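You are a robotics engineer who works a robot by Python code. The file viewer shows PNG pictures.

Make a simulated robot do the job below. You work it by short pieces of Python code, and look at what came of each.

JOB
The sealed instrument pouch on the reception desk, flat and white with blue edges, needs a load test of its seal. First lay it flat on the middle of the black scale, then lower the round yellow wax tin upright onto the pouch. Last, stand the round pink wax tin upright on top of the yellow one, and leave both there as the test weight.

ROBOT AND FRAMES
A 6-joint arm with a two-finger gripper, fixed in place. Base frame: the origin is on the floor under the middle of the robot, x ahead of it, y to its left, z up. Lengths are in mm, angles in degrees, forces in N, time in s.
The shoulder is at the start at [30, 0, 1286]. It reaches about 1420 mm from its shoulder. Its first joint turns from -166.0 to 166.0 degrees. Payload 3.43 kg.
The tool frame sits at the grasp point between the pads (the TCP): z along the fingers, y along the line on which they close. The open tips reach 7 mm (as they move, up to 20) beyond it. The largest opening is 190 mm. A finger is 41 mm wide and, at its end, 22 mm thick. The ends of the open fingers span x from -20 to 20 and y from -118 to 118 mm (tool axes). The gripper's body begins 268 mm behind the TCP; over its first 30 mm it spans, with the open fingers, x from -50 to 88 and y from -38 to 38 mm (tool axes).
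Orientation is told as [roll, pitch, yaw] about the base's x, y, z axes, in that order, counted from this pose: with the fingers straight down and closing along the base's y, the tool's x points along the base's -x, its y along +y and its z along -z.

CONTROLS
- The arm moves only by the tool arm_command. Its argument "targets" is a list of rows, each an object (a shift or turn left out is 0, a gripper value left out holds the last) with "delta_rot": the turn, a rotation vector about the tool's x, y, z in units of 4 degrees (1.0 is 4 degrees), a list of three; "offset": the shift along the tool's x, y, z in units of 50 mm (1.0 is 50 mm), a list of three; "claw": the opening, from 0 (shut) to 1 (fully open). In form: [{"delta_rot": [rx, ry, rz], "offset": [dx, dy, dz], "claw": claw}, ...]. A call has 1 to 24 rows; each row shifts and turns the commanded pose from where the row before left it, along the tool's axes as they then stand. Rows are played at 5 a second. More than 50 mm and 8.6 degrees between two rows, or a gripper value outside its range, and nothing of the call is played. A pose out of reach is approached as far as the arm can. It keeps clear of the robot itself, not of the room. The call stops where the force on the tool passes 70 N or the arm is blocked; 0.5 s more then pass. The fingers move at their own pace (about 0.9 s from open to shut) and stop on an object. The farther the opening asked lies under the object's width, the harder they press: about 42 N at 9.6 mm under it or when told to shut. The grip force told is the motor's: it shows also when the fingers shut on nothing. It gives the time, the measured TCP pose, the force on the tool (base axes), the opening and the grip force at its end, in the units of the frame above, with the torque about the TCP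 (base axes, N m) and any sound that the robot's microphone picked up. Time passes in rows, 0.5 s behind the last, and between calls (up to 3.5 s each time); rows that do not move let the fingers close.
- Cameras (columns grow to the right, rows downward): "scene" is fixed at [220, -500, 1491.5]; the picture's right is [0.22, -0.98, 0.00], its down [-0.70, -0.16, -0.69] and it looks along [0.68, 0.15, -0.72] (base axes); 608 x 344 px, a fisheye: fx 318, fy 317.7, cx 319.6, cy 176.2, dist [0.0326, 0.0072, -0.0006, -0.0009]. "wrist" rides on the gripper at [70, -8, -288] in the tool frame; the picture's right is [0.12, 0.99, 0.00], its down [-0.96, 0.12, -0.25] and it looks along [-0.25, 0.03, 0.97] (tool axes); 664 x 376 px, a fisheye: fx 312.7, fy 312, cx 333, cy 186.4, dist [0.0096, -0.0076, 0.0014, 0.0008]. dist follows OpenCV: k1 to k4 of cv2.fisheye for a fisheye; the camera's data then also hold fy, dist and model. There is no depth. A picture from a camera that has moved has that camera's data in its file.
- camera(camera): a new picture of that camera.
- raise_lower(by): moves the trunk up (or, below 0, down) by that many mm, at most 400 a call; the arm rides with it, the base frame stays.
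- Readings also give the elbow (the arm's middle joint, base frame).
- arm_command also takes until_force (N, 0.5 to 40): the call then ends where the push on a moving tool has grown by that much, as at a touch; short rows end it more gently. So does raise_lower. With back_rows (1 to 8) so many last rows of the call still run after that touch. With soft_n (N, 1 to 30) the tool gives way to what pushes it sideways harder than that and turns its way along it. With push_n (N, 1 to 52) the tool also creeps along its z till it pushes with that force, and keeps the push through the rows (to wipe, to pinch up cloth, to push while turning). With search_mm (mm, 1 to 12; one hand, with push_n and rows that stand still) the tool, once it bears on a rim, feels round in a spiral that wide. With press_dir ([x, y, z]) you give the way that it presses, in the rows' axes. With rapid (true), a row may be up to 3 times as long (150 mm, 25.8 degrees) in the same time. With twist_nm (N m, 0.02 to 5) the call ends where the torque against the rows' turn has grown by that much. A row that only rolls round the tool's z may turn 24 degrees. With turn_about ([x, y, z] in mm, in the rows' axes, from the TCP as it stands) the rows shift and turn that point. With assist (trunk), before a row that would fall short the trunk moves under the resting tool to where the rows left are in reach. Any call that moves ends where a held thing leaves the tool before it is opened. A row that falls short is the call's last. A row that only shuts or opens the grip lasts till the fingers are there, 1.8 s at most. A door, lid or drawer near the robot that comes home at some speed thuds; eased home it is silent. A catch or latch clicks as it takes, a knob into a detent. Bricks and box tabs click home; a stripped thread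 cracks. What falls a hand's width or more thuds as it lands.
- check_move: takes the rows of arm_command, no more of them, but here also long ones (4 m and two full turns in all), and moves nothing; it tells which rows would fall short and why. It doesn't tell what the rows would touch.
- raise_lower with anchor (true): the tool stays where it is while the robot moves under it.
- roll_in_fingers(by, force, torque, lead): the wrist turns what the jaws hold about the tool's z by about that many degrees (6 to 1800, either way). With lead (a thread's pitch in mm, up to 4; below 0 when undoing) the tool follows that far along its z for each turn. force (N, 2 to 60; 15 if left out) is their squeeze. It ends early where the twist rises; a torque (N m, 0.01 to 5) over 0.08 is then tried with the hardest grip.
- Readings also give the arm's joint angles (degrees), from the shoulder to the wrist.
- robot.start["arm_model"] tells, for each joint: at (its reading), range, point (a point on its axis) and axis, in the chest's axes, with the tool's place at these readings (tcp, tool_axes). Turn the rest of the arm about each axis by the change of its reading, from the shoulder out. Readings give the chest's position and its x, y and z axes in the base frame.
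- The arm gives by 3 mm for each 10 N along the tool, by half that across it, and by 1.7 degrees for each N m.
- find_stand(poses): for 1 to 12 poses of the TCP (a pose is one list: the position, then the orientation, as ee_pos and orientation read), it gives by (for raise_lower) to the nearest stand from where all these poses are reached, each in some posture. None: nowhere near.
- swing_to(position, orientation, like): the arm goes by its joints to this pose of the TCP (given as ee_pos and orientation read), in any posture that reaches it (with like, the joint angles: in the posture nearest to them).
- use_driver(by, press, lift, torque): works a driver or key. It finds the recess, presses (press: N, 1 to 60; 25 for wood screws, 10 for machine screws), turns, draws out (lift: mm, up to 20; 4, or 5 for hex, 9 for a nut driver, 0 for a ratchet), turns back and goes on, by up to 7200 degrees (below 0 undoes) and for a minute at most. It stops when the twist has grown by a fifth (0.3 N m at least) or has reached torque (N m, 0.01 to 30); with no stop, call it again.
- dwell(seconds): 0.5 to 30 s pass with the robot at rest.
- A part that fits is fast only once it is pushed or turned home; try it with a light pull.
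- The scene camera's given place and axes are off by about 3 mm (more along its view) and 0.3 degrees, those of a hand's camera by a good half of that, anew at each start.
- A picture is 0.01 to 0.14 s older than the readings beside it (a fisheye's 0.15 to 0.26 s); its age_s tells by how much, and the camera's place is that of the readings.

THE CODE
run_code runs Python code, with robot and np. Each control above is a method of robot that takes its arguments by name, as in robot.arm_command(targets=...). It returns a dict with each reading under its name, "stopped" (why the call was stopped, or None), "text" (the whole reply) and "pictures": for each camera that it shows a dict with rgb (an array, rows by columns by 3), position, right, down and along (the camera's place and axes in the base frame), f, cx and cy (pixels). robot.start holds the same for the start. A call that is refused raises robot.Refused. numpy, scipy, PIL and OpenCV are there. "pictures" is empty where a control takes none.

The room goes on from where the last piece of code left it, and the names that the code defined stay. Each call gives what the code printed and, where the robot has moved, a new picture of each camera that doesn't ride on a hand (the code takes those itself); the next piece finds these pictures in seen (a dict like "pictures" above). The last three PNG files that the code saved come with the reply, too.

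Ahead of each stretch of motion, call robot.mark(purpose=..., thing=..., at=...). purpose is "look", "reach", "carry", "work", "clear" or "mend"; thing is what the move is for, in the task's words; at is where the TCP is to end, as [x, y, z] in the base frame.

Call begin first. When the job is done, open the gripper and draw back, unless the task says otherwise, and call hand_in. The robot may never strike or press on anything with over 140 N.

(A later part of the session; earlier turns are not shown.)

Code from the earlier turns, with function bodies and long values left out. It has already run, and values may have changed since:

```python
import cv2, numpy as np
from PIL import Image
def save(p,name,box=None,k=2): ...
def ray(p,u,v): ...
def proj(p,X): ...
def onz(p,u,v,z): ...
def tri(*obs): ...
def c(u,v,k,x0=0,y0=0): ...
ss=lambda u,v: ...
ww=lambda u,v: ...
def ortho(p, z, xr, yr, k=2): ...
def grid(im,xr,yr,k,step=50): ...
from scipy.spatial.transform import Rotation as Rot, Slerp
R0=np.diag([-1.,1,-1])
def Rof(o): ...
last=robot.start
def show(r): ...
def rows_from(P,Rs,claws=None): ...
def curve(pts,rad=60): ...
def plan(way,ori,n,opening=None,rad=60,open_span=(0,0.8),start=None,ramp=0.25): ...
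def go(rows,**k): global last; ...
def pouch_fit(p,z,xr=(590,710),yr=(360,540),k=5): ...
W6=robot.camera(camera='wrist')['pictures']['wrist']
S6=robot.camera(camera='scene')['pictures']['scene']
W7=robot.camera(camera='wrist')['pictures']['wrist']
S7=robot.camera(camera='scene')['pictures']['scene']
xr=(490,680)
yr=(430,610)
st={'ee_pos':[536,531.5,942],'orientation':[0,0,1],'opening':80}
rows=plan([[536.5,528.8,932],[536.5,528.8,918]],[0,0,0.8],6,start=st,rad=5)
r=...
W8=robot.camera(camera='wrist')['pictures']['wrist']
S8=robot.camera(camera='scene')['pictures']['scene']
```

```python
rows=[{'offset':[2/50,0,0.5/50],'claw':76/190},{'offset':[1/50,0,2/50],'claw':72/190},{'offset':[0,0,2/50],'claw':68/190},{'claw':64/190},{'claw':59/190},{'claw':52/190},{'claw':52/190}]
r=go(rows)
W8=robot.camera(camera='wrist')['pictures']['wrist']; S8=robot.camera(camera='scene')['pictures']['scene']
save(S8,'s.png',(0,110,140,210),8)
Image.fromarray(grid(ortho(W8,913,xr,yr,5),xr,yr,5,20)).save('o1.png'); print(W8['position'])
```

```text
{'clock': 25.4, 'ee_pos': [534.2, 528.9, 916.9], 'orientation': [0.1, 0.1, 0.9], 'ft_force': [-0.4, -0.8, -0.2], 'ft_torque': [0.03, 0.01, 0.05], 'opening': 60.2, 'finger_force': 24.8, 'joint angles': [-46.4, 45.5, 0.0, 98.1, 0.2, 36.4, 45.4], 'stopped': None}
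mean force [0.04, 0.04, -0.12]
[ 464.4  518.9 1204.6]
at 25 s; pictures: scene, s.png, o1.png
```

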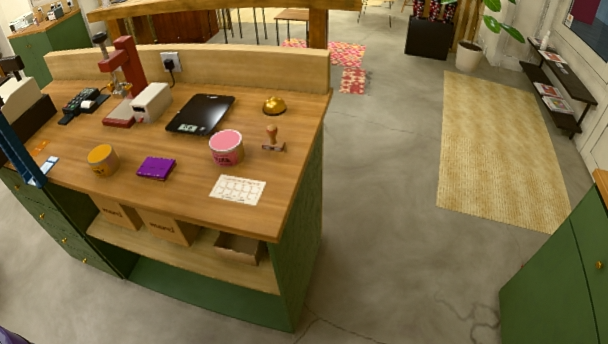

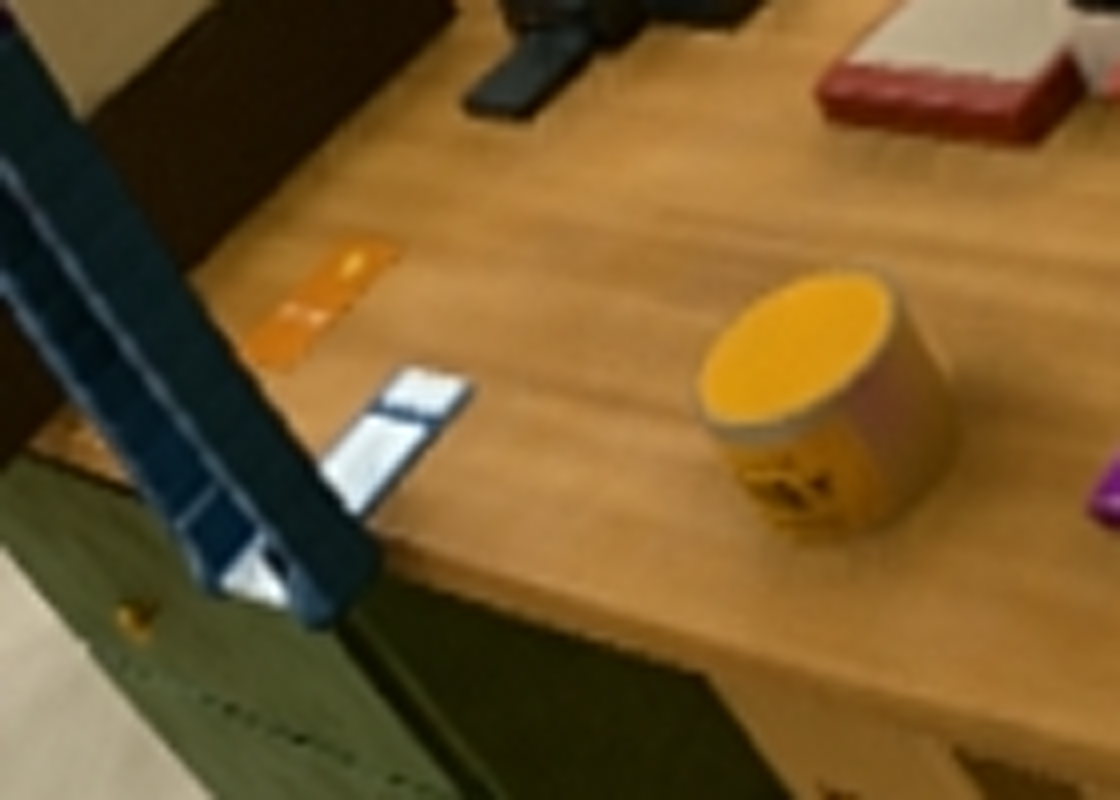

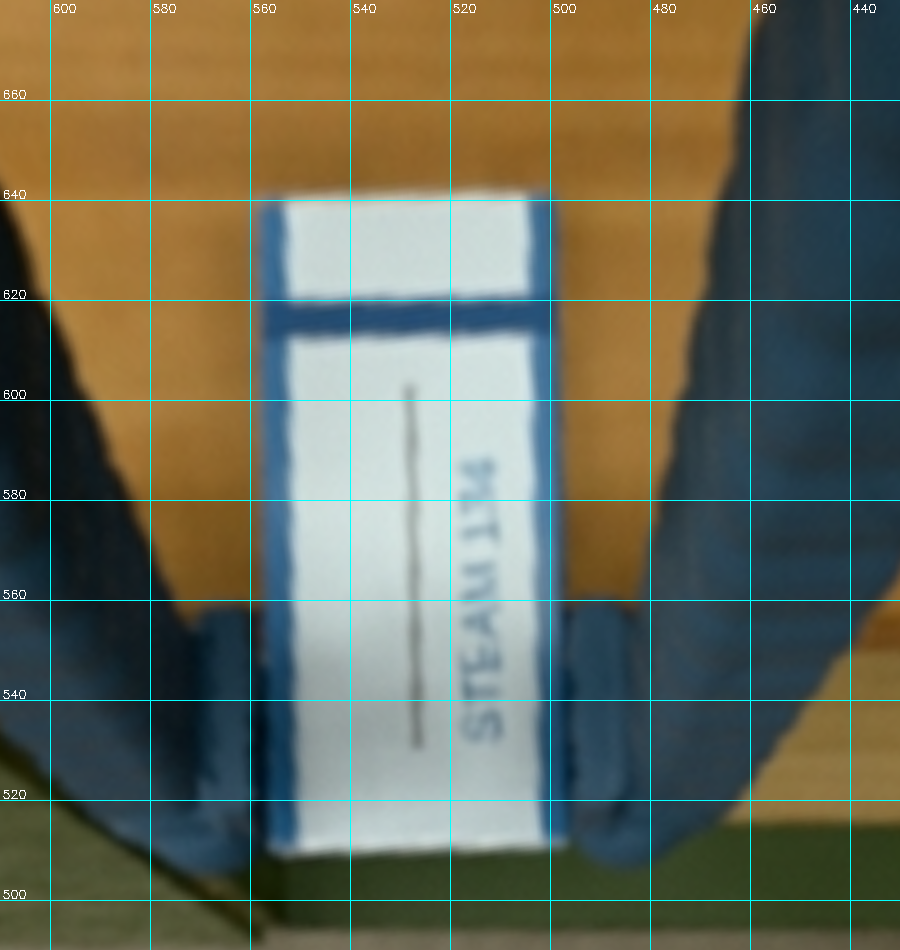

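```python
print([onz(*ss(u,v),928).round(1) for u,v in [(655,360),(830,385),(947,225),(785,212)]])
robot.mark(purpose='carry',thing='instrument pouch',at=[903,63,950])
rows=plan([[533,529,1030],[790,140,1030],[903,63,985]],[0,7,0],24,rad=75,ramp=0.25)
# keep the hand level while it rises past the desk's edge
print(robot.check_move(targets=rows)['text'])
r=go(rows)
W9=robot.camera(camera='wrist')['pictures']['wrist']; S9=robot.camera(camera='scene')['pictures']['scene']
save(S9,'s.png',(130,50,270,175),8); save(W9,'w.png',None,2)
xr=(700,1100);yr=(-200,220)
Image.fromarray(grid(ortho(W9,928,xr,yr,2.5),xr,yr,2.5,50)).save('o1.png'); print(W9['position'])
```

```text
[array([839. , 146.5, 928. ]), array([836.7, -20. , 928. ]), array([1059.5,  -16.1,  928. ]), array([1059.6,  149.9,  928. ])]
max step 38.4 0.4
every row is in reach
{'clock': 27.4, 'ee_pos': [590.0, 438.8, 1030.6], 'orientation': [0.7, 2.1, 0.5], 'ft_force': [2.0, -0.5, 1.0], 'ft_torque': [0.1, 0.12, -0.02], 'opening': 52.3, 'finger_force': 0.0, 'joint angles': [-37.1, 37.0, 0.0, 97.0, 2.5, 47.3, 35.0], 'stopped': 'stopped in row 9: the held thing left the tool; the commanded pose is now the measured one'}
[ 531.2  427.2 1320.1]
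at 27 s; pictures: scene, s.png, w.png, o1.png
```

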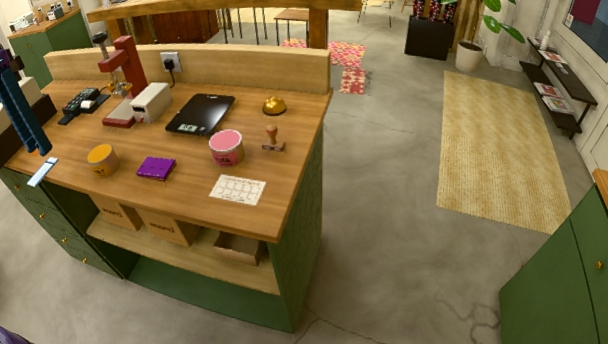

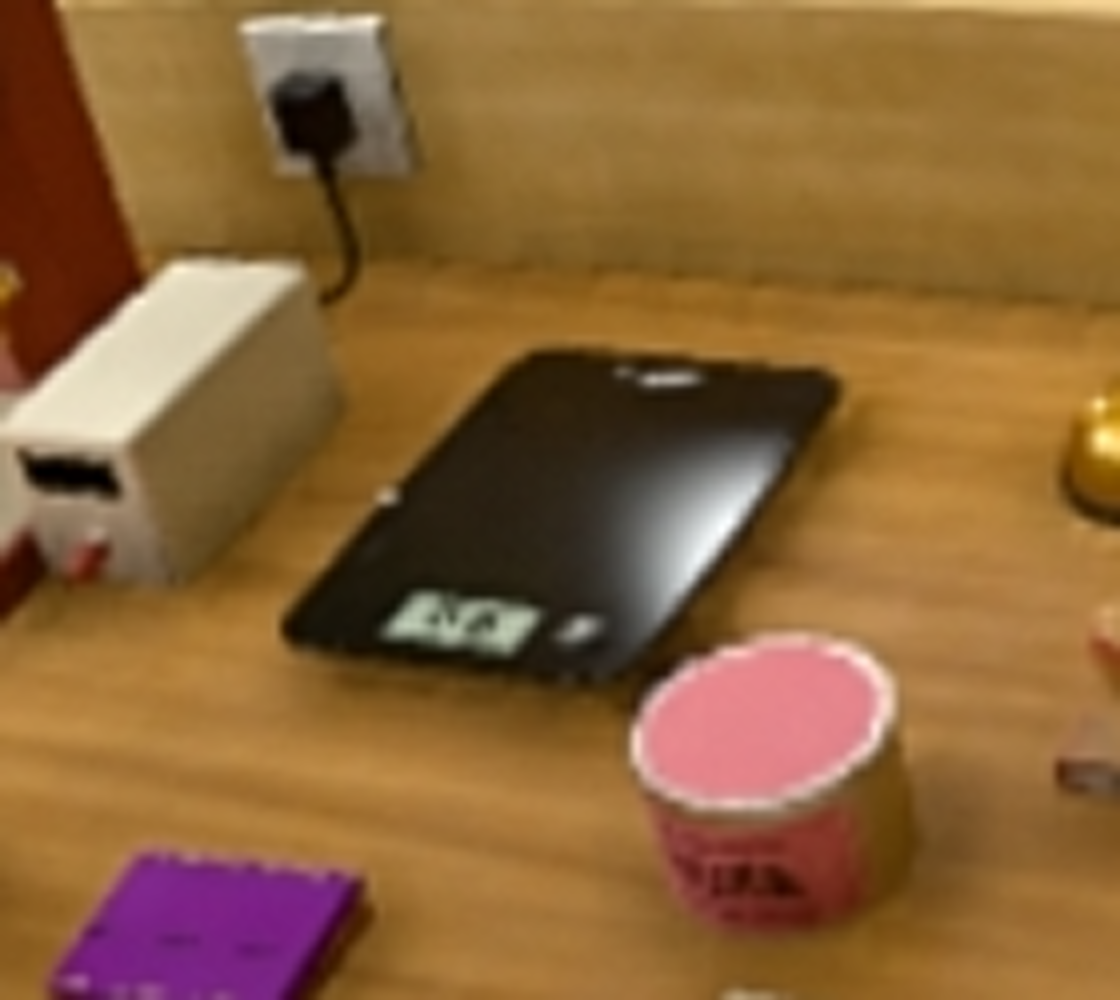

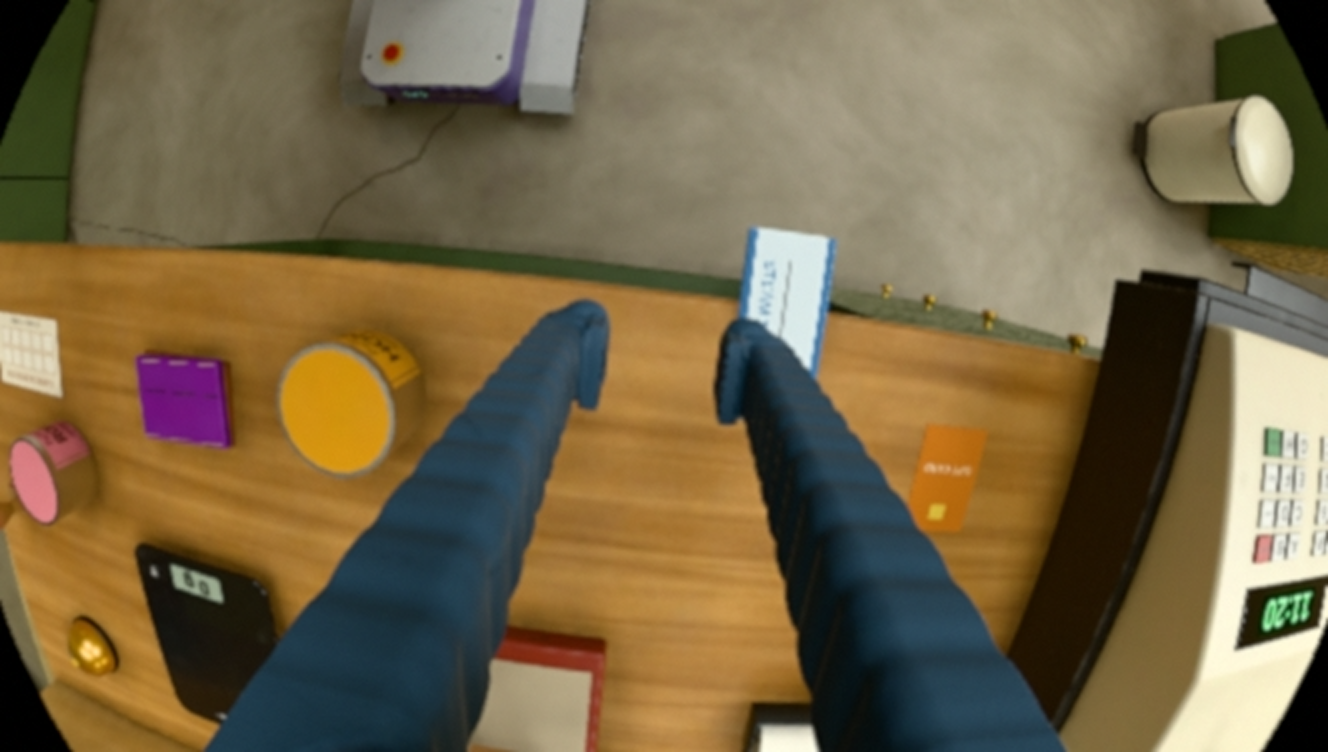

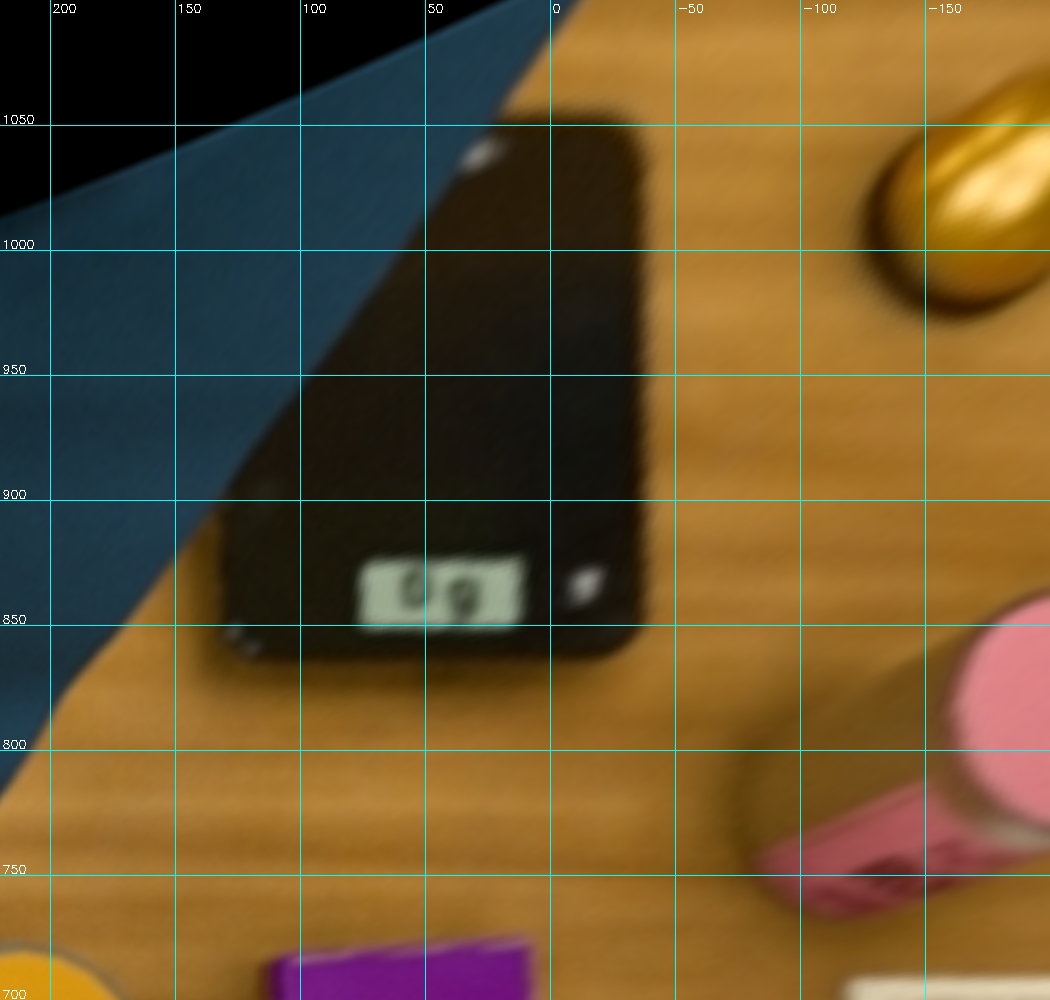

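```python
print(last['text'])
W9=robot.camera(camera='wrist')['pictures']['wrist']; print(W9['position'],W9['age_s'])
xr=(490,680);yr=(430,610)
Image.fromarray(grid(ortho(W9,913,xr,yr,5),xr,yr,5,20)).save('o1.png')
save(S9,'s.png',(0,110,140,210),8)
a=grid(ortho(S7,915,xr,yr,3),xr,yr,3,20);b=grid(ortho(S9,915,xr,yr,3),xr,yr,3,20)
Image.fromarray(np.hstack([a,b])).save('o2.png')
```

```text
clock: 27.4
ee_pos: [590.0, 438.8, 1030.6]
orientation: [0.7, 2.1, 0.5]
ft_force: [2.0, -0.5, 1.0]
ft_torque: [0.1, 0.12, -0.02]
opening: 52.3
finger_force: 0.0
joint angles: [-37.1, 37.0, 0.0, 97.0, 2.5, 47.3, 35.0]
elbow: [330.8, 227.6, 1711.8]
joints allow a turn about the tool's z of: [130.0, -200.0]
trunk travel left (down, up): [-263.0, 177.0]
chest position: [0.5, -0.4, 1284.6]
chest axes: [[1.0, 0.0, -0.0013], [0.0, 1.0, 0.0002], [0.0013, -0.0002, 1.0]]
stopped in row 9: the held thing left the tool; the commanded pose is now the measured one
[ 531.2  427.2 1320.1] 0.211
at 27 s; pictures: o1.png, s.png, o2.png
```

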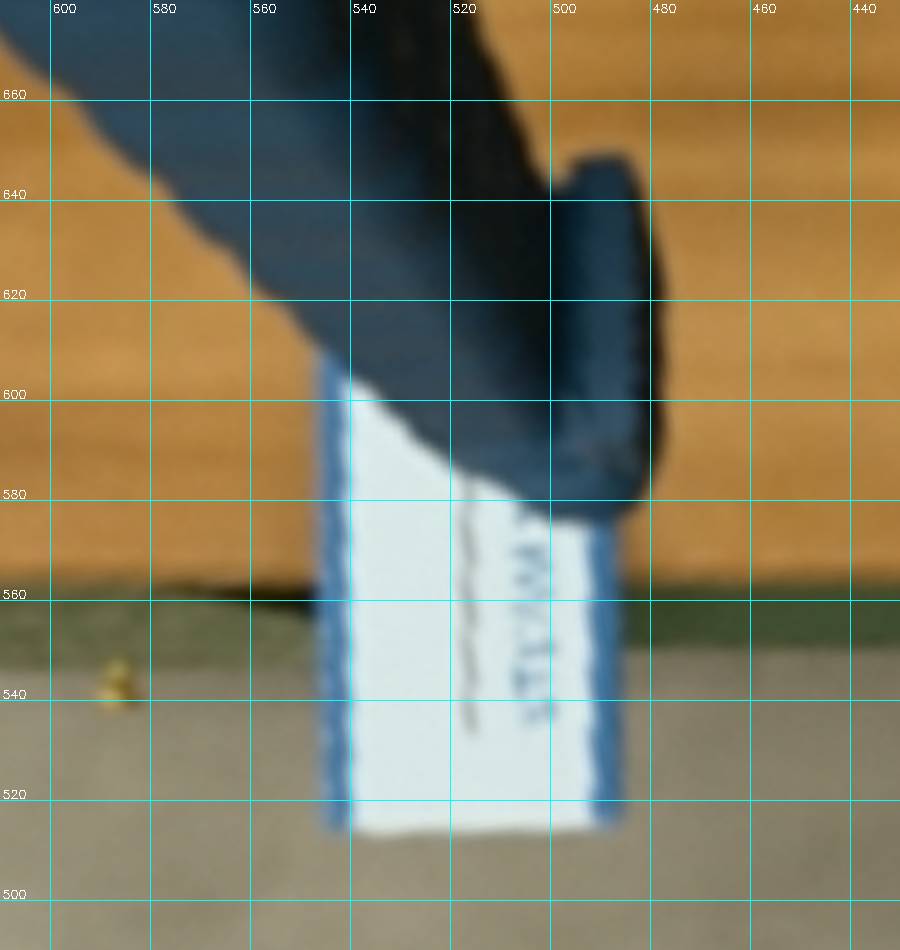

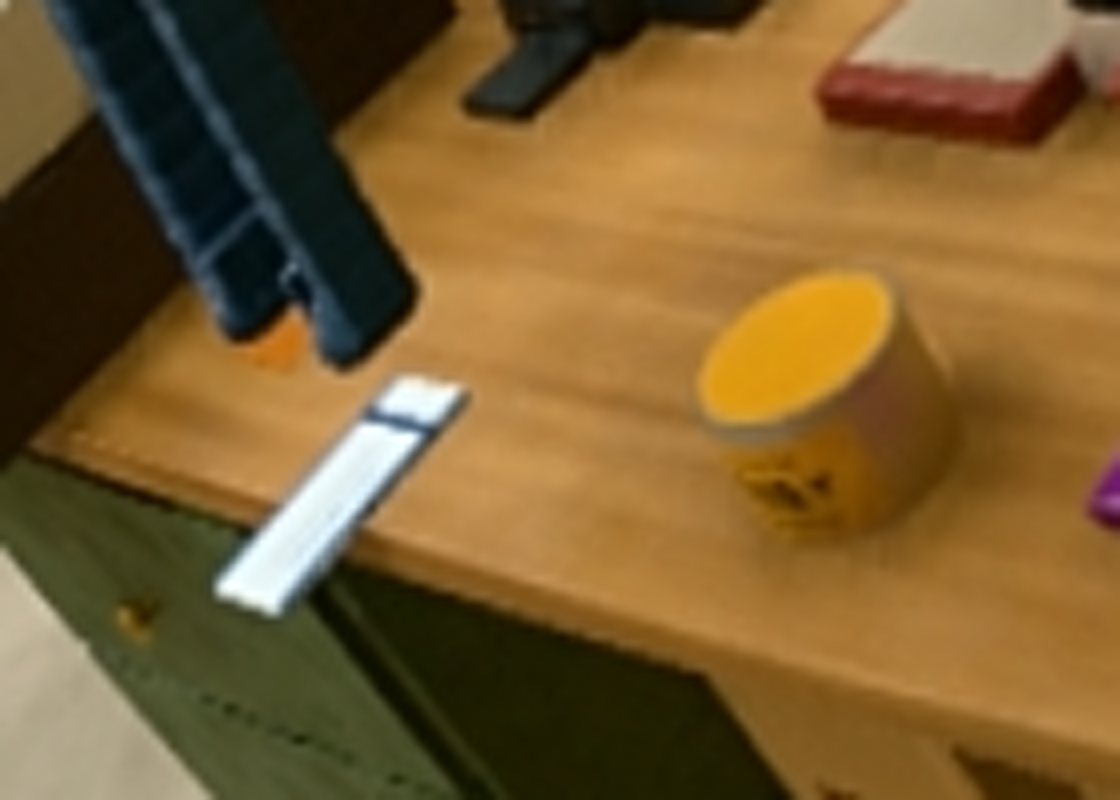

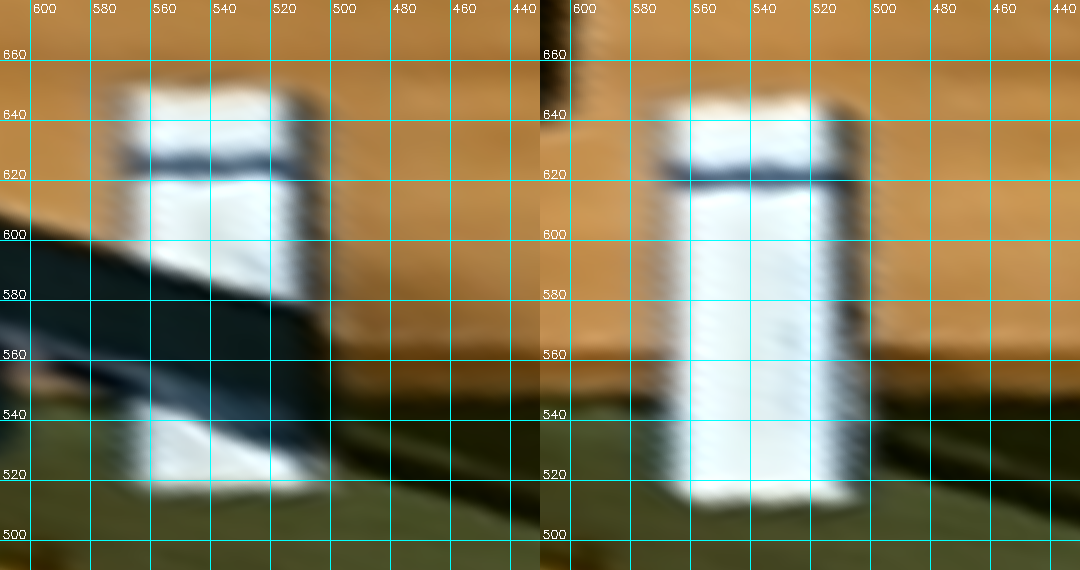

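```python
AM=robot.start['arm_model']; CH=np.array([0.5,-0.4,1284.4])
def fk(q):
    T=np.eye(4); pts=[]
    for i in range(7):
        a=np.array(AM['axis'][i]); p=np.array(AM['point'][i])
        pts.append((T@np.r_[p,1])[:3]+CH)
        if np.linalg.norm(a)<.5: continue
        R=Rot.from_rotvec(a/np.linalg.norm(a)*np.radians(q[i]-AM['at'][i])).as_matrix()
        M=np.eye(4);M[:3,:3]=R;M[:3,3]=p-R@p;T=T@M
    return (T@np.r_[AM['tcp'],1])[:3]+CH, T[:3,:3]@np.array(AM['tool_axes']).T, np.array(pts)
from scipy.optimize import least_squares
def ik(P,R,q0):
    def f(q):
        p,r,_=fk(q); return np.r_[p-P,Rot.from_matrix(r.T@R).as_rotvec()*400,0.001*(q-q0)]
    return least_squares(f,q0).x
def sim(rows,st,every=3):
    P=np.array(st['ee_pos'],float);R=Rof(st['orientation']);q=np.array(st['joint angles'],float)
    for i,r in enumerate(rows):
        P=P+R@np.array(r.get('offset',[0,0,0]))*50; R=R@Rot.from_rotvec(np.array(r.get('delta_rot',[0,0,0]))*4,degrees=True).as_matrix()
        q=ik(P,R,q)
        if i%every==every-1 or i==len(rows)-1: print(i,P.round(),q.round(),'wrist',fk(q)[2][5].round())
    return {'ee_pos':P.tolist(),'orientation':Oof(R),'joint angles':q,'opening':st['opening']}
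def Oof(R): return Rot.from_matrix(R@R0).as_euler('xyz',degrees=True).tolist()
def side(theta,sgn,az=0):
    # tool z along +x (turned by az), theta degrees below level; fingers close vertically
    return Oof(Rot.from_euler('z',az,degrees=True).as_matrix()@Rot.from_euler('y',-(90-theta),degrees=True).as_matrix()@Rof([0,0,90*sgn]))
for sgn in (-1,1):
    print('sgn',sgn,side(0,sgn),Rof(side(0,sgn)).round(2))
    rows=plan([[470,520,1015],[465,529,915]],side(0,sgn),20,rad=70)
    print(robot.check_move(targets=rows)['text'])
    s1=sim(rows,last,4)
    s2=sim(plan([[530,529,915]],side(0,sgn),4,start=s1),s1,4)
    s3=sim(plan([[530,529,1060],[750,62,1060],[905,62,960]],side(14,sgn),24,start=s2),s2,4)
    s4=sim(plan([[850,62,960],[800,62,1050],[652,252,1030]],side(90,sgn),24,start=s3),s3,4)
```

```text
sgn -1 [90.0, 0.0, -90.0] [[-0.  0.  1.]
 [ 1.  0.  0.]
 [ 0.  1. -0.]]
max step 15.0 8.1
would fall short: row 7, 8, 9, 10, 11, 12, 13, 14, 15, 16, 17, 18, 19 (row 7: the arm can't take that pose from this posture; short by 11.0 mm and 6.0 degrees; no clear posture reaches the last pose from here; it does with the tool turned by [0.0, 30.0, 0.0] degrees about the base axes; with assist the robot looks for a place from which the rows are in reach)
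3 [ 570.  452. 1028.] [-39.  32.   0. 110.   5.  29.  42.] wrist [ 527.  397. 1437.]
7 [ 522.  485. 1022.] [-50.  28.  -0. 138.  25. -22.  50.] wrist [ 325.  350. 1361.]
11 [480. 515. 994.] [-73.  49.  -0. 145.  47. -69.  81.] wrist [ 146.  382. 1201.]
15 [466. 527. 939.] [-87.  72.  -0. 125.  78. -85.  99.] wrist [ 58. 475. 996.]
19 [465. 529. 915.] [-88.  79.  -0. 112.  88. -90. 101.] wrist [ 50. 529. 915.]
max step 21.7 0.0
3 [530. 529. 915.] [-81.  79.  -0. 111.  81. -92. 100.] wrist [115. 529. 915.]
max step 45.0 0.8
3 [530. 529. 975.] [-81.  73.  -0. 116.  81. -90.  99.] wrist [115. 529. 983.]
7 [ 574.  436. 1060.] [-73.  62.  -0. 133.  73. -90. 104.] wrist [ 160.  436. 1088.]
11 [ 650.  274. 1060.] [ -53.   63.   -0.  148.   54. -102.  115.] wrist [ 238.  274. 1111.]
15 [ 727.  111. 1060.] [ -21.   63.   -0.  153.   23. -114.  103.] wrist [ 318.  111. 1133.]
19 [855.  62. 992.] [ -8.  63.  -0. 137.   8. -97.  93.] wrist [ 450.   62. 1086.]
23 [905.  62. 960.] [ -8.  65.  -0. 129.   7. -90.  92.] wrist [ 502.   62. 1060.]
max step 20.9 4.2
3 [877.  62. 961.] [ -8.  60.  -0. 133.   7. -84.  92.] wrist [ 486.   62. 1101.]
7 [ 822.   62. 1010.] [ -8.  42.  -0. 138.   8. -55.  90.] wrist [ 483.   62. 1249.]
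11 [ 767.  104. 1045.] [-12.  29.  -0. 133.  23. -20.  78.] wrist [ 512.  104. 1372.]
15 [ 716.  170. 1039.] [-18.  27.  -0. 122. 150. -12. -44.] wrist [ 566.  170. 1426.]
19 [ 669.  230. 1032.] [-21.  31.  -0. 109. 176. -34. -66.] wrist [ 628.  230. 1445.]
23 [ 652.  252. 1030.] [-22.  34.  -0. 105. 180. -42. -68.] wrist [ 652.  252. 1445.]
sgn 1 [-90.0, 0.0, 90.0] [[-0. -0.  1.]
 [-1.  0. -0.]
 [ 0. -1. -0.]]
max step 15.0 8.1
would fall short: row 14, 15, 16, 17, 18, 19 (row 14: the arm would meet the robot's body; short by 10.0 mm and 6.0 degrees; no clear posture reaches the last pose from here; it does with the tool turned by [0.0, 30.0, 0.0] degrees about the base axes; with assist the robot looks for a place from which the rows are in reach)
3 [ 570.  452. 1028.] [-45.  36.   0. 100. -12.  45.  46.] wrist [ 528.  498. 1438.]
7 [ 522.  485. 1022.] [-64.  40.   0. 106. -47.  50.  74.] wrist [ 326.  612. 1364.]
11 [480. 515. 994.] [-80.  52.   0. 110. -70.  64.  91.] wrist [ 146.  643. 1204.]
15 [466. 527. 939.] [-87.  71.   0. 112. -86.  82. 100.] wrist [ 58. 577. 997.]
19 [465. 529. 915.] [-88.  79.   0. 112. -92.  90. 101.] wrist [ 50. 529. 915.]
max step 21.7 0.0
3 [530. 529. 915.] [-81.  79.   0. 111. -99.  92. 100.] wrist [115. 529. 915.]
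max step 45.0 0.8
3 [530. 529. 975.] [-81.  73.   0. 116. -99.  90.  99.] wrist [115. 529. 982.]
7 [ 574.  436. 1060.] [ -73.   62.    0.  133. -107.   90.  104.] wrist [ 160.  436. 1088.]
11 [ 650.  274. 1060.] [ -53.   63.    0.  148. -126.  102.  115.] wrist [ 238.  274. 1111.]
15 [ 727.  111. 1060.] [ -21.   63.    0.  153. -157.  114.  103.] wrist [ 318.  111. 1133.]
19 [855.  62. 992.] [  -8.   63.    0.  137. -172.   97.   93.] wrist [ 450.   62. 1086.]
23 [905.  62. 960.] [  -8.   65.    0.  129. -173.   90.   92.] wrist [ 502.   62. 1060.]
max step 20.9 4.2
3 [877.  62. 961.] [  -8.   60.   -0.  133. -173.   84.   92.] wrist [ 486.   62. 1100.]
7 [ 822.   62. 1010.] [  -8.   42.   -0.  138. -172.   55.   90.] wrist [ 482.   62. 1249.]
11 [ 767.  104. 1045.] [ -12.   29.   -0.  133. -158.   20.   78.] wrist [ 512.  104. 1372.]
15 [ 716.  170. 1039.] [-18.  27.  -0. 122. -30.  13. -44.] wrist [ 566.  170. 1426.]
19 [ 669.  230. 1032.] [-21.  31.  -0. 109.  -4.  34. -66.] wrist [ 628.  230. 1445.]
23 [ 652.  252. 1030.] [-22.  34.  -0. 105.   0.  42. -68.] wrist [ 652.  252. 1445.]
at 27 s; pictures: scene
```

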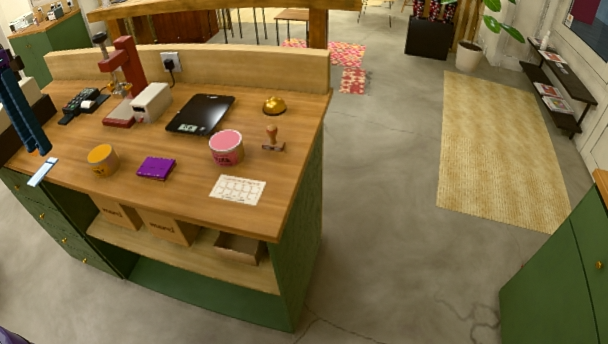

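```python
def longrows(poses,st=None):
    st=st or last
    return rows_from([np.array(st['ee_pos'],float)]+[np.array(p[:3],float) for p in poses],[Rof(st['orientation'])]+[Rof(p[3:]) for p in poses])
for az in (0,-10,-20,-30,-45):
    d=np.array([np.cos(np.radians(az)),np.sin(np.radians(az)),0])
    G=np.array([530,529,915.]); Pp=G-60*d
    print('az',az,robot.find_stand(poses=[list(Pp)+side(0,1,az),list(G)+side(0,1,az),[905,70,965]+side(18,1,-15)])['text'])
    for dz in (0,100,200):
        up=np.array([0,0,dz])
        print('   ',dz,robot.check_move(targets=longrows([list(Pp+up+[0,0,60])+side(10,1,az),list(Pp+up)+side(0,1,az),list(G+up)+side(0,1,az)]))['text'][:130], ik(G+up,Rof(side(0,1,az)),np.array([-81,79,0,111,-99,92,100.])).round())
for dz in (0,100,150,200,260):
  for az in (-5,-10,-15,-20):
    print(dz,az,[ik(np.array([905-(th-18)*1.5,70,965+dz]),Rof(side(th,1,az)),np.array([-8,60,0,129,-150,80,92.])).round().astype(int).tolist() for th in (18,45,60)])
```

```text
az 0 by: None
    0 would fall short: row 1, 2, 3 (row 1: the arm would meet the robot's body; short by 22.0 mm and 16.0 degrees; another posture of t [-81.  79.  -0. 111. -99.  92. 100.]
    100 would fall short: row 1, 2, 3 (row 1: the arm would meet the robot's body; short by 22.0 mm and 16.0 degrees; another posture of t [-81.  69.   0. 118. -99.  91.  98.]
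    200 would fall short: row 1, 2, 3 (row 1: the arm would meet the robot's body; short by 29.0 mm and 16.0 degrees; another posture of t [-81.  58.  -0. 124. -99.  90.  92.]
az -10 by: None
    0 would fall short: row 1, 2, 3 (row 1: the arm would meet the robot's body; short by 19.0 mm and 13.0 degrees; another posture of t [-81.  80.   0. 101. -89.  90.  91.]
    100 would fall short: row 1, 2, 3 (row 1: the arm would meet the robot's body; short by 19.0 mm and 13.0 degrees; another posture of t [-81.  70.   0. 109. -89.  90.  88.]
    200 would fall short: row 1, 2, 3 (row 1: the arm would meet the robot's body; short by 25.0 mm and 13.0 degrees; another posture of t [-81.  59.  -0. 114. -89.  90.  83.]
az -20 by: None
    0 would fall short: row 1, 2, 3 (row 1: the arm would meet the robot's body; short by 12.0 mm and 7.0 degrees; another posture of th [-81.  81.   0.  90. -79.  92.  81.]
    100 would fall short: row 1, 2, 3 (row 1: the arm would meet the robot's body; short by 12.0 mm and 7.0 degrees; another posture of th [-81.  71.  -0.  98. -79.  92.  79.]
    200 would fall short: row 1, 2, 3 (row 1: the arm would meet the robot's body; short by 16.0 mm and 7.0 degrees; another posture of th [-81.  62.   0. 103. -80.  93.  75.]
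az -30 by: None
    0 would fall short: row 2 (row 2: the arm would meet the robot's body; short by 39.0 mm and 6.0 degrees; another posture of the arm  [-79.  83.  -0.  78. -72.  96.  72.]
    100 would fall short: row 2 (row 2: the arm would meet the robot's body; short by 41.0 mm and 7.0 degrees; another posture of the arm  [-79.  74.  -0.  86. -72.  96.  71.]
    200 would fall short: row 2 (row 2: the arm would meet the robot's body; short by 41.0 mm and 7.0 degrees; another posture of the arm  [-79.  65.  -0.  91. -72.  98.  67.]
az -45 by: -200.0
    0 every row is in reach [-76.  90.   0.  56. -64. 107.  60.]
    100 every row is in reach [-76.  80.  -0.  66. -64. 107.  60.]
    200 every row is in reach [-76.  71.   0.  72. -64. 108.  57.]
0 -5 [[-12, 61, 0, 129, -163, 81, 93], [-10, 43, 0, 126, -161, 34, 85], [-8, 39, 0, 117, -129, 8, 50]]
0 -10 [[-16, 61, 0, 127, -155, 79, 93], [-13, 43, 0, 124, -151, 34, 82], [-10, 40, 0, 116, -112, 11, 40]]
0 -15 [[-19, 61, 0, 125, -147, 77, 93], [-15, 44, 0, 123, -141, 34, 78], [-11, 40, 0, 115, -99, 13, 33]]
0 -20 [[-22, 61, 0, 122, -138, 74, 92], [-17, 44, 0, 121, -131, 34, 74], [-13, 40, 0, 114, -89, 16, 28]]
100 -5 [[-12, 49, 0, 132, -163, 74, 91], [-10, 33, 0, 125, -153, 24, 76], [-8, 31, 0, 115, -231, -8, 153]]
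100 -10 [[-16, 49, 0, 131, -154, 72, 90], [-13, 33, 0, 124, -140, 25, 70], [-10, 31, 0, 114, -57, 12, -17]]
100 -15 [[-19, 50, 0, 128, -145, 70, 89], [-15, 34, 0, 122, -128, 27, 63], [-11, 32, 0, 113, -58, 15, -10]]
100 -20 [[-22, 50, 0, 125, -137, 69, 87], [-17, 35, 0, 120, -116, 28, 58], [-13, 32, 0, 111, -57, 19, -5]]
150 -5 [[-12, 43, 0, 133, -162, 69, 89], [-10, 28, 0, 124, -146, 19, 68], [-8, 27, 0, 113, -31, 13, -48]]
150 -10 [[-16, 44, 0, 132, -153, 68, 88], [-13, 29, 0, 123, -131, 21, 59], [-10, 27, 0, 112, -39, 16, -34]]
150 -15 [[-19, 44, 0, 129, -144, 66, 86], [-15, 29, 0, 121, -118, 23, 52], [-11, 28, 0, 111, -44, 19, -25]]
150 -20 [[-22, 45, 0, 126, -135, 65, 83], [-17, 30, 0, 119, -106, 26, 46], [-13, 29, 0, 110, 314, 22, -377]]
200 -5 [[-12, 37, 0, 134, -162, 64, 87], [-10, 24, 0, 122, -132, 14, 54], [-8, 24, 0, 110, -22, 18, -58]]
200 -10 [[-16, 38, 0, 132, -152, 63, 85], [-13, 24, 0, 121, -116, 18, 44], [-10, 24, 0, 109, -29, 20, -45]]
200 -15 [[-19, 38, 0, 130, -143, 62, 82], [-15, 25, 0, 119, -104, 21, 37], [-11, 25, 0, 108, -34, 23, -35]]
200 -20 [[-22, 39, 0, 127, -134, 62, 79], [-17, 26, 0, 117, -94, 25, 33], [-13, 25, 0, 107, 143, -27, -206]]
260 -5 [[-12, 31, 0, 133, -160, 57, 84], [-10, 19, 0, 119, -102, 11, 23], [-8, 20, 0, 106, -16, 25, -64]]
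260 -10 [[-16, 31, 0, 131, -150, 57, 81], [-13, 20, 0, 118, -92, 16, 18], [-10, 21, 0, 106, -22, 27, -53]]
260 -15 [[-19, 32, 0, 129, -140, 57, 77], [-15, 21, 0, 116, -85, 21, 17], [-11, 21, 0, 105, -27, 29, -43]]
260 -20 [[-22, 33, 0, 126, -131, 57, 73], [-17, 22, 0, 114, -79, 26, 16], [-13, 22, 0, 103, -30, 32, -34]]
at 27 s; pictures: scene
```

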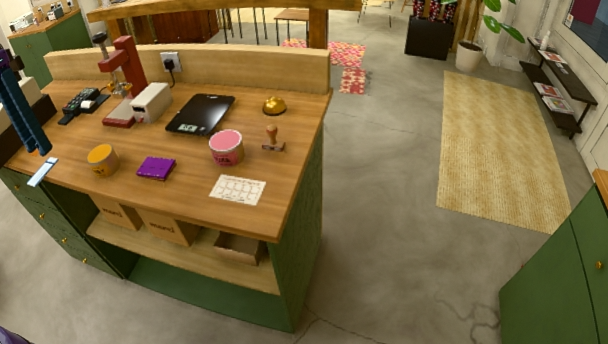

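```python
for x in (515,525,533,545):
    print(x,robot.check_move(targets=longrows([[560,450,1000]+side(30,1,0),[x,529,915]+side(0,1,0)]))['text'][:230])
for az in (10,15,20,25,30,40,-32,-35,-40):
    d=np.array([np.cos(np.radians(az)),np.sin(np.radians(az)),0])
    G=np.array([526,529,915.]); Pp=G-55*d
    print(az,robot.check_move(targets=longrows([list(Pp+[0,0,60])+side(10,1,az),list(Pp)+side(0,1,az),list(G)+side(0,1,az)]))['text'][:130], ik(G,Rof(side(0,1,az)),np.array([-81,79,0,111,-99,92,100.])).round())
```

```text
515 every row is in reach
525 every row is in reach
533 every row is in reach
545 every row is in reach
10 would fall short: row 1, 2, 3 (row 1: the arm would meet the robot's body; short by 17.0 mm and 14.0 degrees; another posture of t [ -79.   81.    0.  119. -110.   97.  109.]
15 would fall short: row 1, 2 (row 1: the arm would meet the robot's body; short by 6.0 mm and 6.0 degrees; another posture of the ar [ -77.   82.   -0.  123. -116.  101.  112.]
20 every row is in reach [ -75.   83.    0.  126. -122.  106.  114.]
25 every row is in reach [ -71.   84.   -0.  129. -129.  112.  115.]
30 would fall short: row 2, 3 (row 2: joint 5 at its end (1 is at the shoulder); short by 20.0 mm and 4.0 degrees; the last pose is i [ -67.   85.    0.  131. -137.  119.  114.]
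40 would fall short: row 1, 2, 3 (row 1: joint 3 at its end (1 is at the shoulder); short by 31.0 mm and 34.0 degrees; no clear postu [ -56.   88.   -0.  134. -159.  130.  104.]
-32 every row is in reach [-79.  84.  -0.  76. -70.  97.  71.]
-35 every row is in reach [-79.  85.   0.  72. -68.  99.  68.]
-40 every row is in reach [-77.  87.  -0.  65. -65. 103.  64.]
at 27 s; pictures: scene
```

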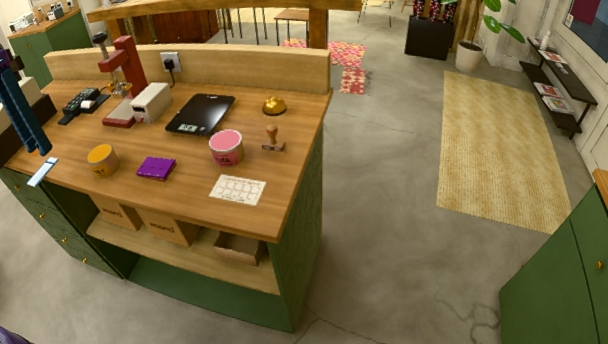

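```python
rows=plan([[505,438,1015],[507,440,915]],side(0,1),20,rad=60,opening=44)
ck=robot.check_move(targets=rows)['text']; print(ck)
s1=sim(rows,last,2)
s2=sim(plan([[528,529,915]],side(0,1),4,start=s1),s1,4)
s3=sim(plan([[530,529,1035],[800,190,1040],[905,72,1000]],side(18,1,-15),24,start=s2),s2,3)
if 'every row' in ck:
    robot.mark(purpose='mend',thing='instrument pouch',at=[529,529,914])
    go(rows)
    W10=robot.camera(camera='wrist')['pictures']['wrist']; S10=robot.camera(camera='scene')['pictures']['scene']
    save(S10,'s.png',(0,110,140,230),8); save(W10,'w.png',None,2); save(W10,'w2.png',(260,110,460,250),6)
```

```text
max step 11.2 8.1
every row is in reach
1 [ 586.  439. 1030.] [-39.  37.   0.  98.  -1.  46.  37.] wrist [ 587.  447. 1445.]
3 [ 572.  439. 1027.] [-44.  36.   0. 101. -13.  44.  45.] wrist [ 530.  485. 1438.]
5 [ 552.  438. 1023.] [-53.  36.   0. 106. -32.  43.  61.] wrist [ 435.  533. 1410.]
7 [ 532.  438. 1013.] [-62.  38.   0. 112. -51.  46.  77.] wrist [ 335.  565. 1356.]
9 [516. 438. 997.] [-70.  44.   0. 116. -67.  52.  90.] wrist [ 245.  577. 1280.]
11 [508. 439. 976.] [-76.  52.   0. 119. -78.  61. 100.] wrist [ 174.  567. 1187.]
13 [506. 439. 954.] [-80.  62.   0. 121. -87.  71. 107.] wrist [ 125.  536. 1086.]
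15 [507. 440. 933.] [-82.  72.   0. 122. -93.  82. 111.] wrist [ 99. 490. 991.]
17 [507. 440. 919.] [-82.  79.  -0. 122. -96.  90. 112.] wrist [ 92. 453. 933.]
19 [507. 440. 915.] [-82.  81.  -0. 122. -97.  93. 113.] wrist [ 92. 440. 915.]
max step 30.5 0.0
3 [528. 529. 915.] [-81.  79.  -0. 111. -99.  92. 100.] wrist [113. 529. 915.]
max step 38.5 1.3
2 [528. 529. 944.] [-81.  76.  -0. 113. -98.  91.  99.] wrist [114. 533. 949.]
5 [ 542.  513. 1024.] [-80.  66.  -0. 120. -98.  88.  96.] wrist [ 128.  531. 1046.]
8 [ 613.  425. 1037.] [ -70.   62.   -0.  128. -106.   87.  101.] wrist [ 202.  460. 1080.]
11 [ 685.  334. 1038.] [ -57.   60.   -0.  133. -117.   87.  103.] wrist [ 279.  387. 1103.]
14 [ 757.  244. 1039.] [ -44.   57.   -0.  135. -128.   86.  101.] wrist [ 357.  314. 1125.]
17 [ 831.  156. 1028.] [ -31.   56.   -0.  133. -138.   82.   96.] wrist [ 439.  242. 1136.]
20 [ 886.   93. 1007.] [ -22.   57.   -0.  128. -144.   77.   93.] wrist [ 502.  191. 1130.]
23 [ 905.   72. 1000.] [ -19.   57.   -0.  126. -146.   75.   92.] wrist [ 524.  174. 1128.]
{'clock': 32.4, 'ee_pos': [508.3, 441.5, 914.1], 'orientation': [-89.8, -0.2, 89.8], 'ft_force': [-0.1, 1.3, -0.2], 'ft_torque': [0.0, 0.0, -0.01], 'opening': 43.8, 'finger_force': 0.0, 'joint angles': [-82.0, 80.8, 0.0, 121.7, -97.3, 92.8, 112.6], 'stopped': None}
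at 32 s; pictures: scene, s.png, w.png, w2.png
```

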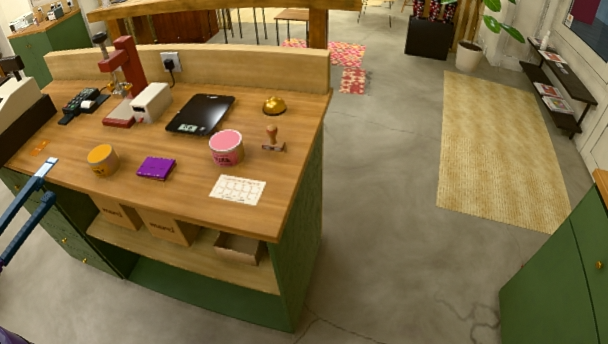

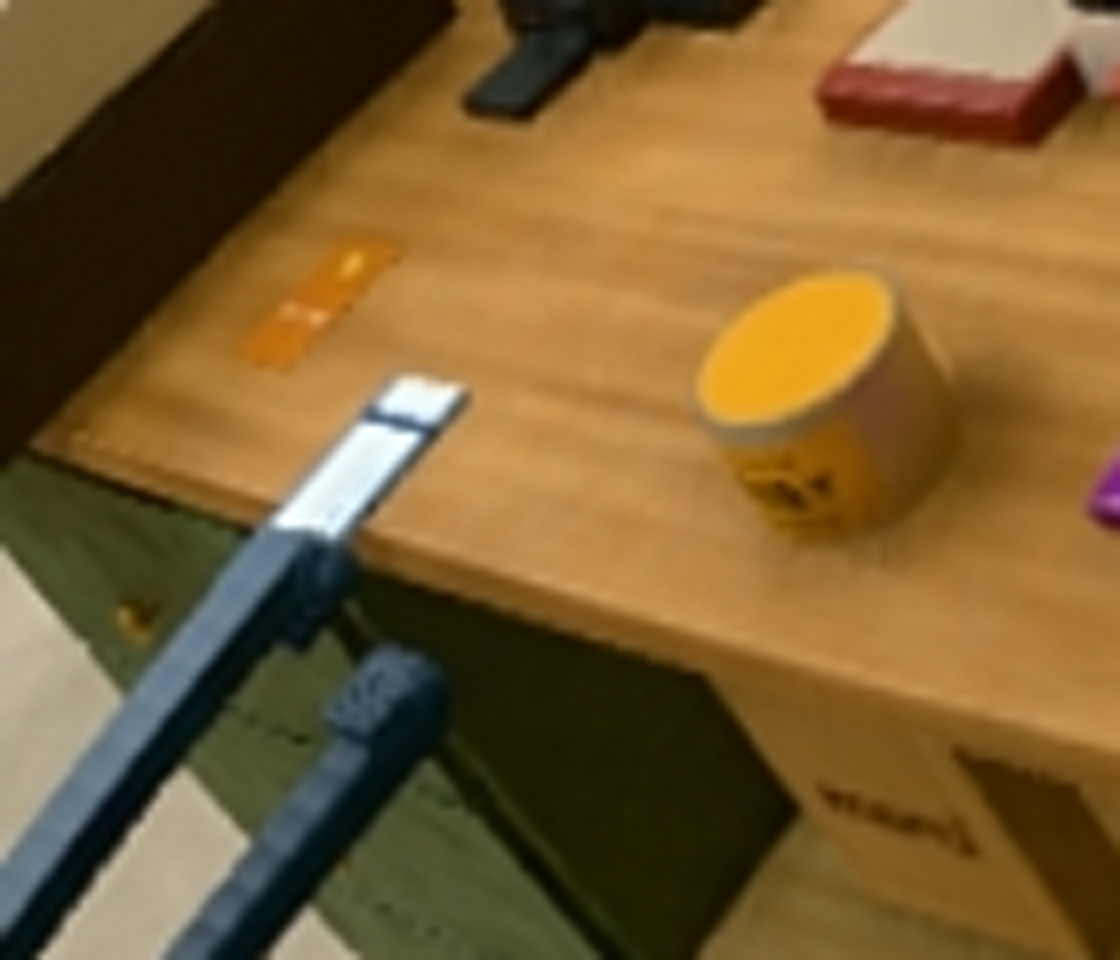

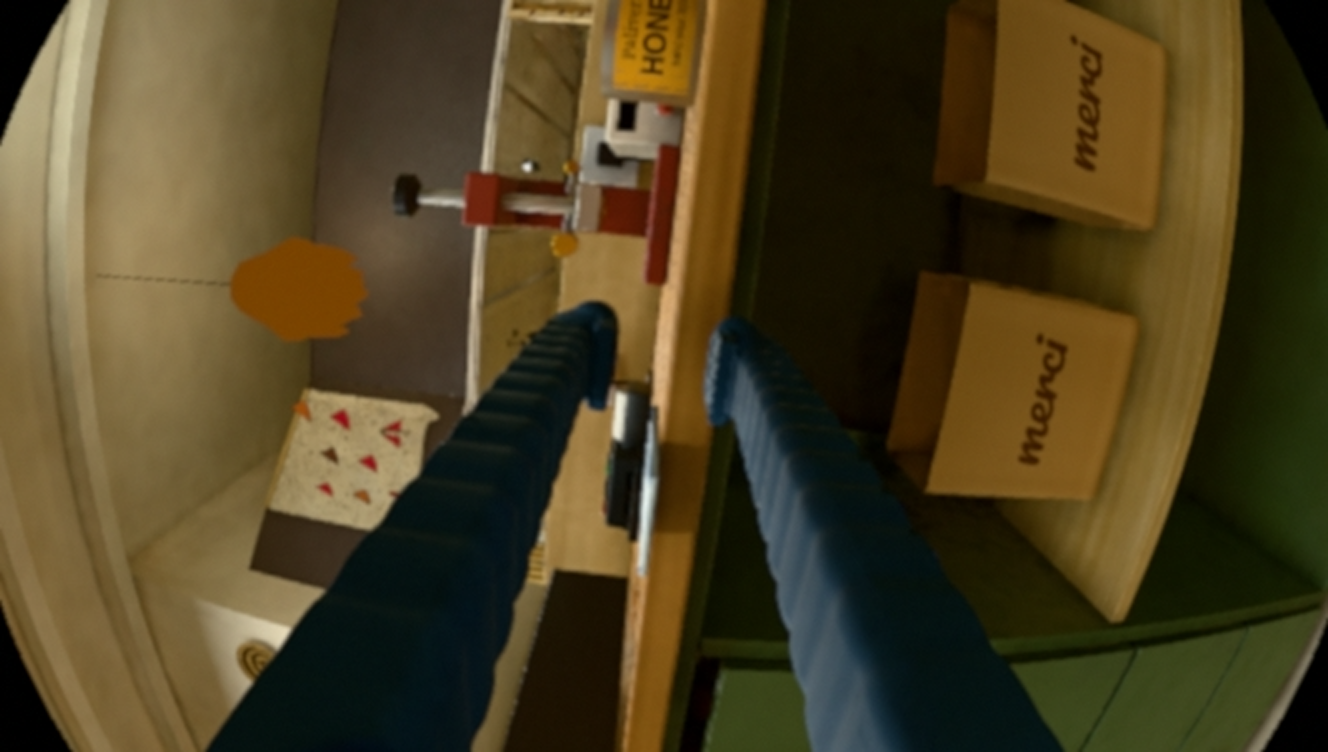

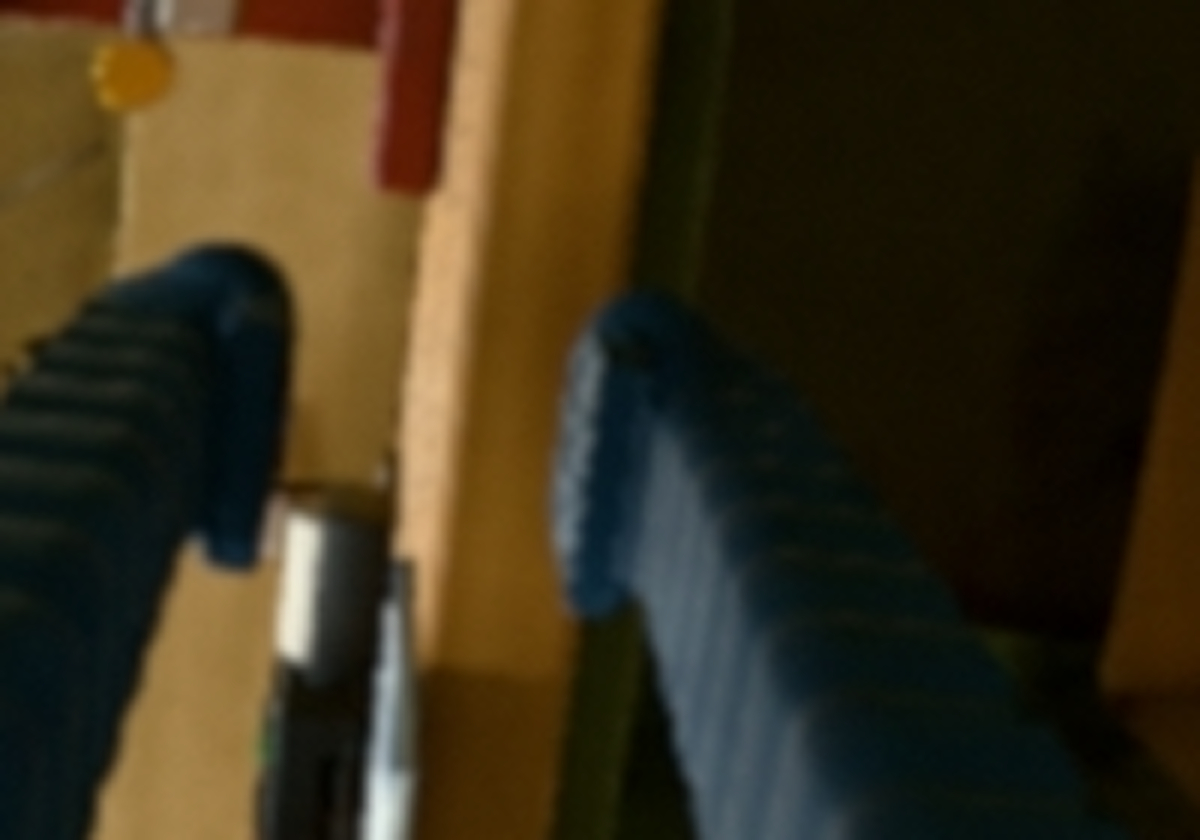

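```python
def onx(p,u,v,x):
    o,r=ray(p,u,v); return o+r*(x-o[0])/r[0]
cc=lambda u,v:c(u,v,6,260,110)
print(W10['position'])
print('pads',onx(W10,*cc(288,420),508),onx(W10,*cc(555,455),508))
print('desk edge',onx(W10,*cc(462,430),559),onx(W10,*cc(430,660),559),'back',onx(W10,*cc(400,460),1150))
print('pouch far',onx(W10,*cc(412,565),637),onx(W10,*cc(388,565),637))
def orthox(p,x,yr,zr,k):
    zs=np.arange(zr[1],zr[0],-1/k); ys=np.arange(yr[1],yr[0],-1/k)
    Z,Y=np.meshgrid(zs,ys,indexing='ij')
    uv=proj(p,np.stack([np.full(Z.size,x),Y.ravel(),Z.ravel()],1)).reshape(Z.shape+(2,)).astype(np.float32)
    return cv2.remap(np.ascontiguousarray(p['rgb']).astype(np.uint8),uv[...,0],uv[...,1],cv2.INTER_CUBIC)
yr=(400,590);zr=(870,960)
Image.fromarray(grid(orthox(W10,507,yr,zr,7),zr,yr,7,20)).save('o1.png')
yr=(180,380);zr=(890,1010)
Image.fromarray(grid(orthox(W10,650,yr,zr,6),zr,yr,6,20)).save('o2.png')
```

```text
[220.5 371.8 924.5]
pads [508.         439.4936116  940.10489063] [508.         440.37899236 897.61415579]
desk edge [559.         449.75622761 910.60667   ] [559.         495.52415114 911.39251932] back [1150.          605.11096088  915.97413479]
pouch far [637.         501.08869447 915.17604094] [637.         501.72394775 920.71833654]
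at 32 s; pictures: o1.png, o2.png
```

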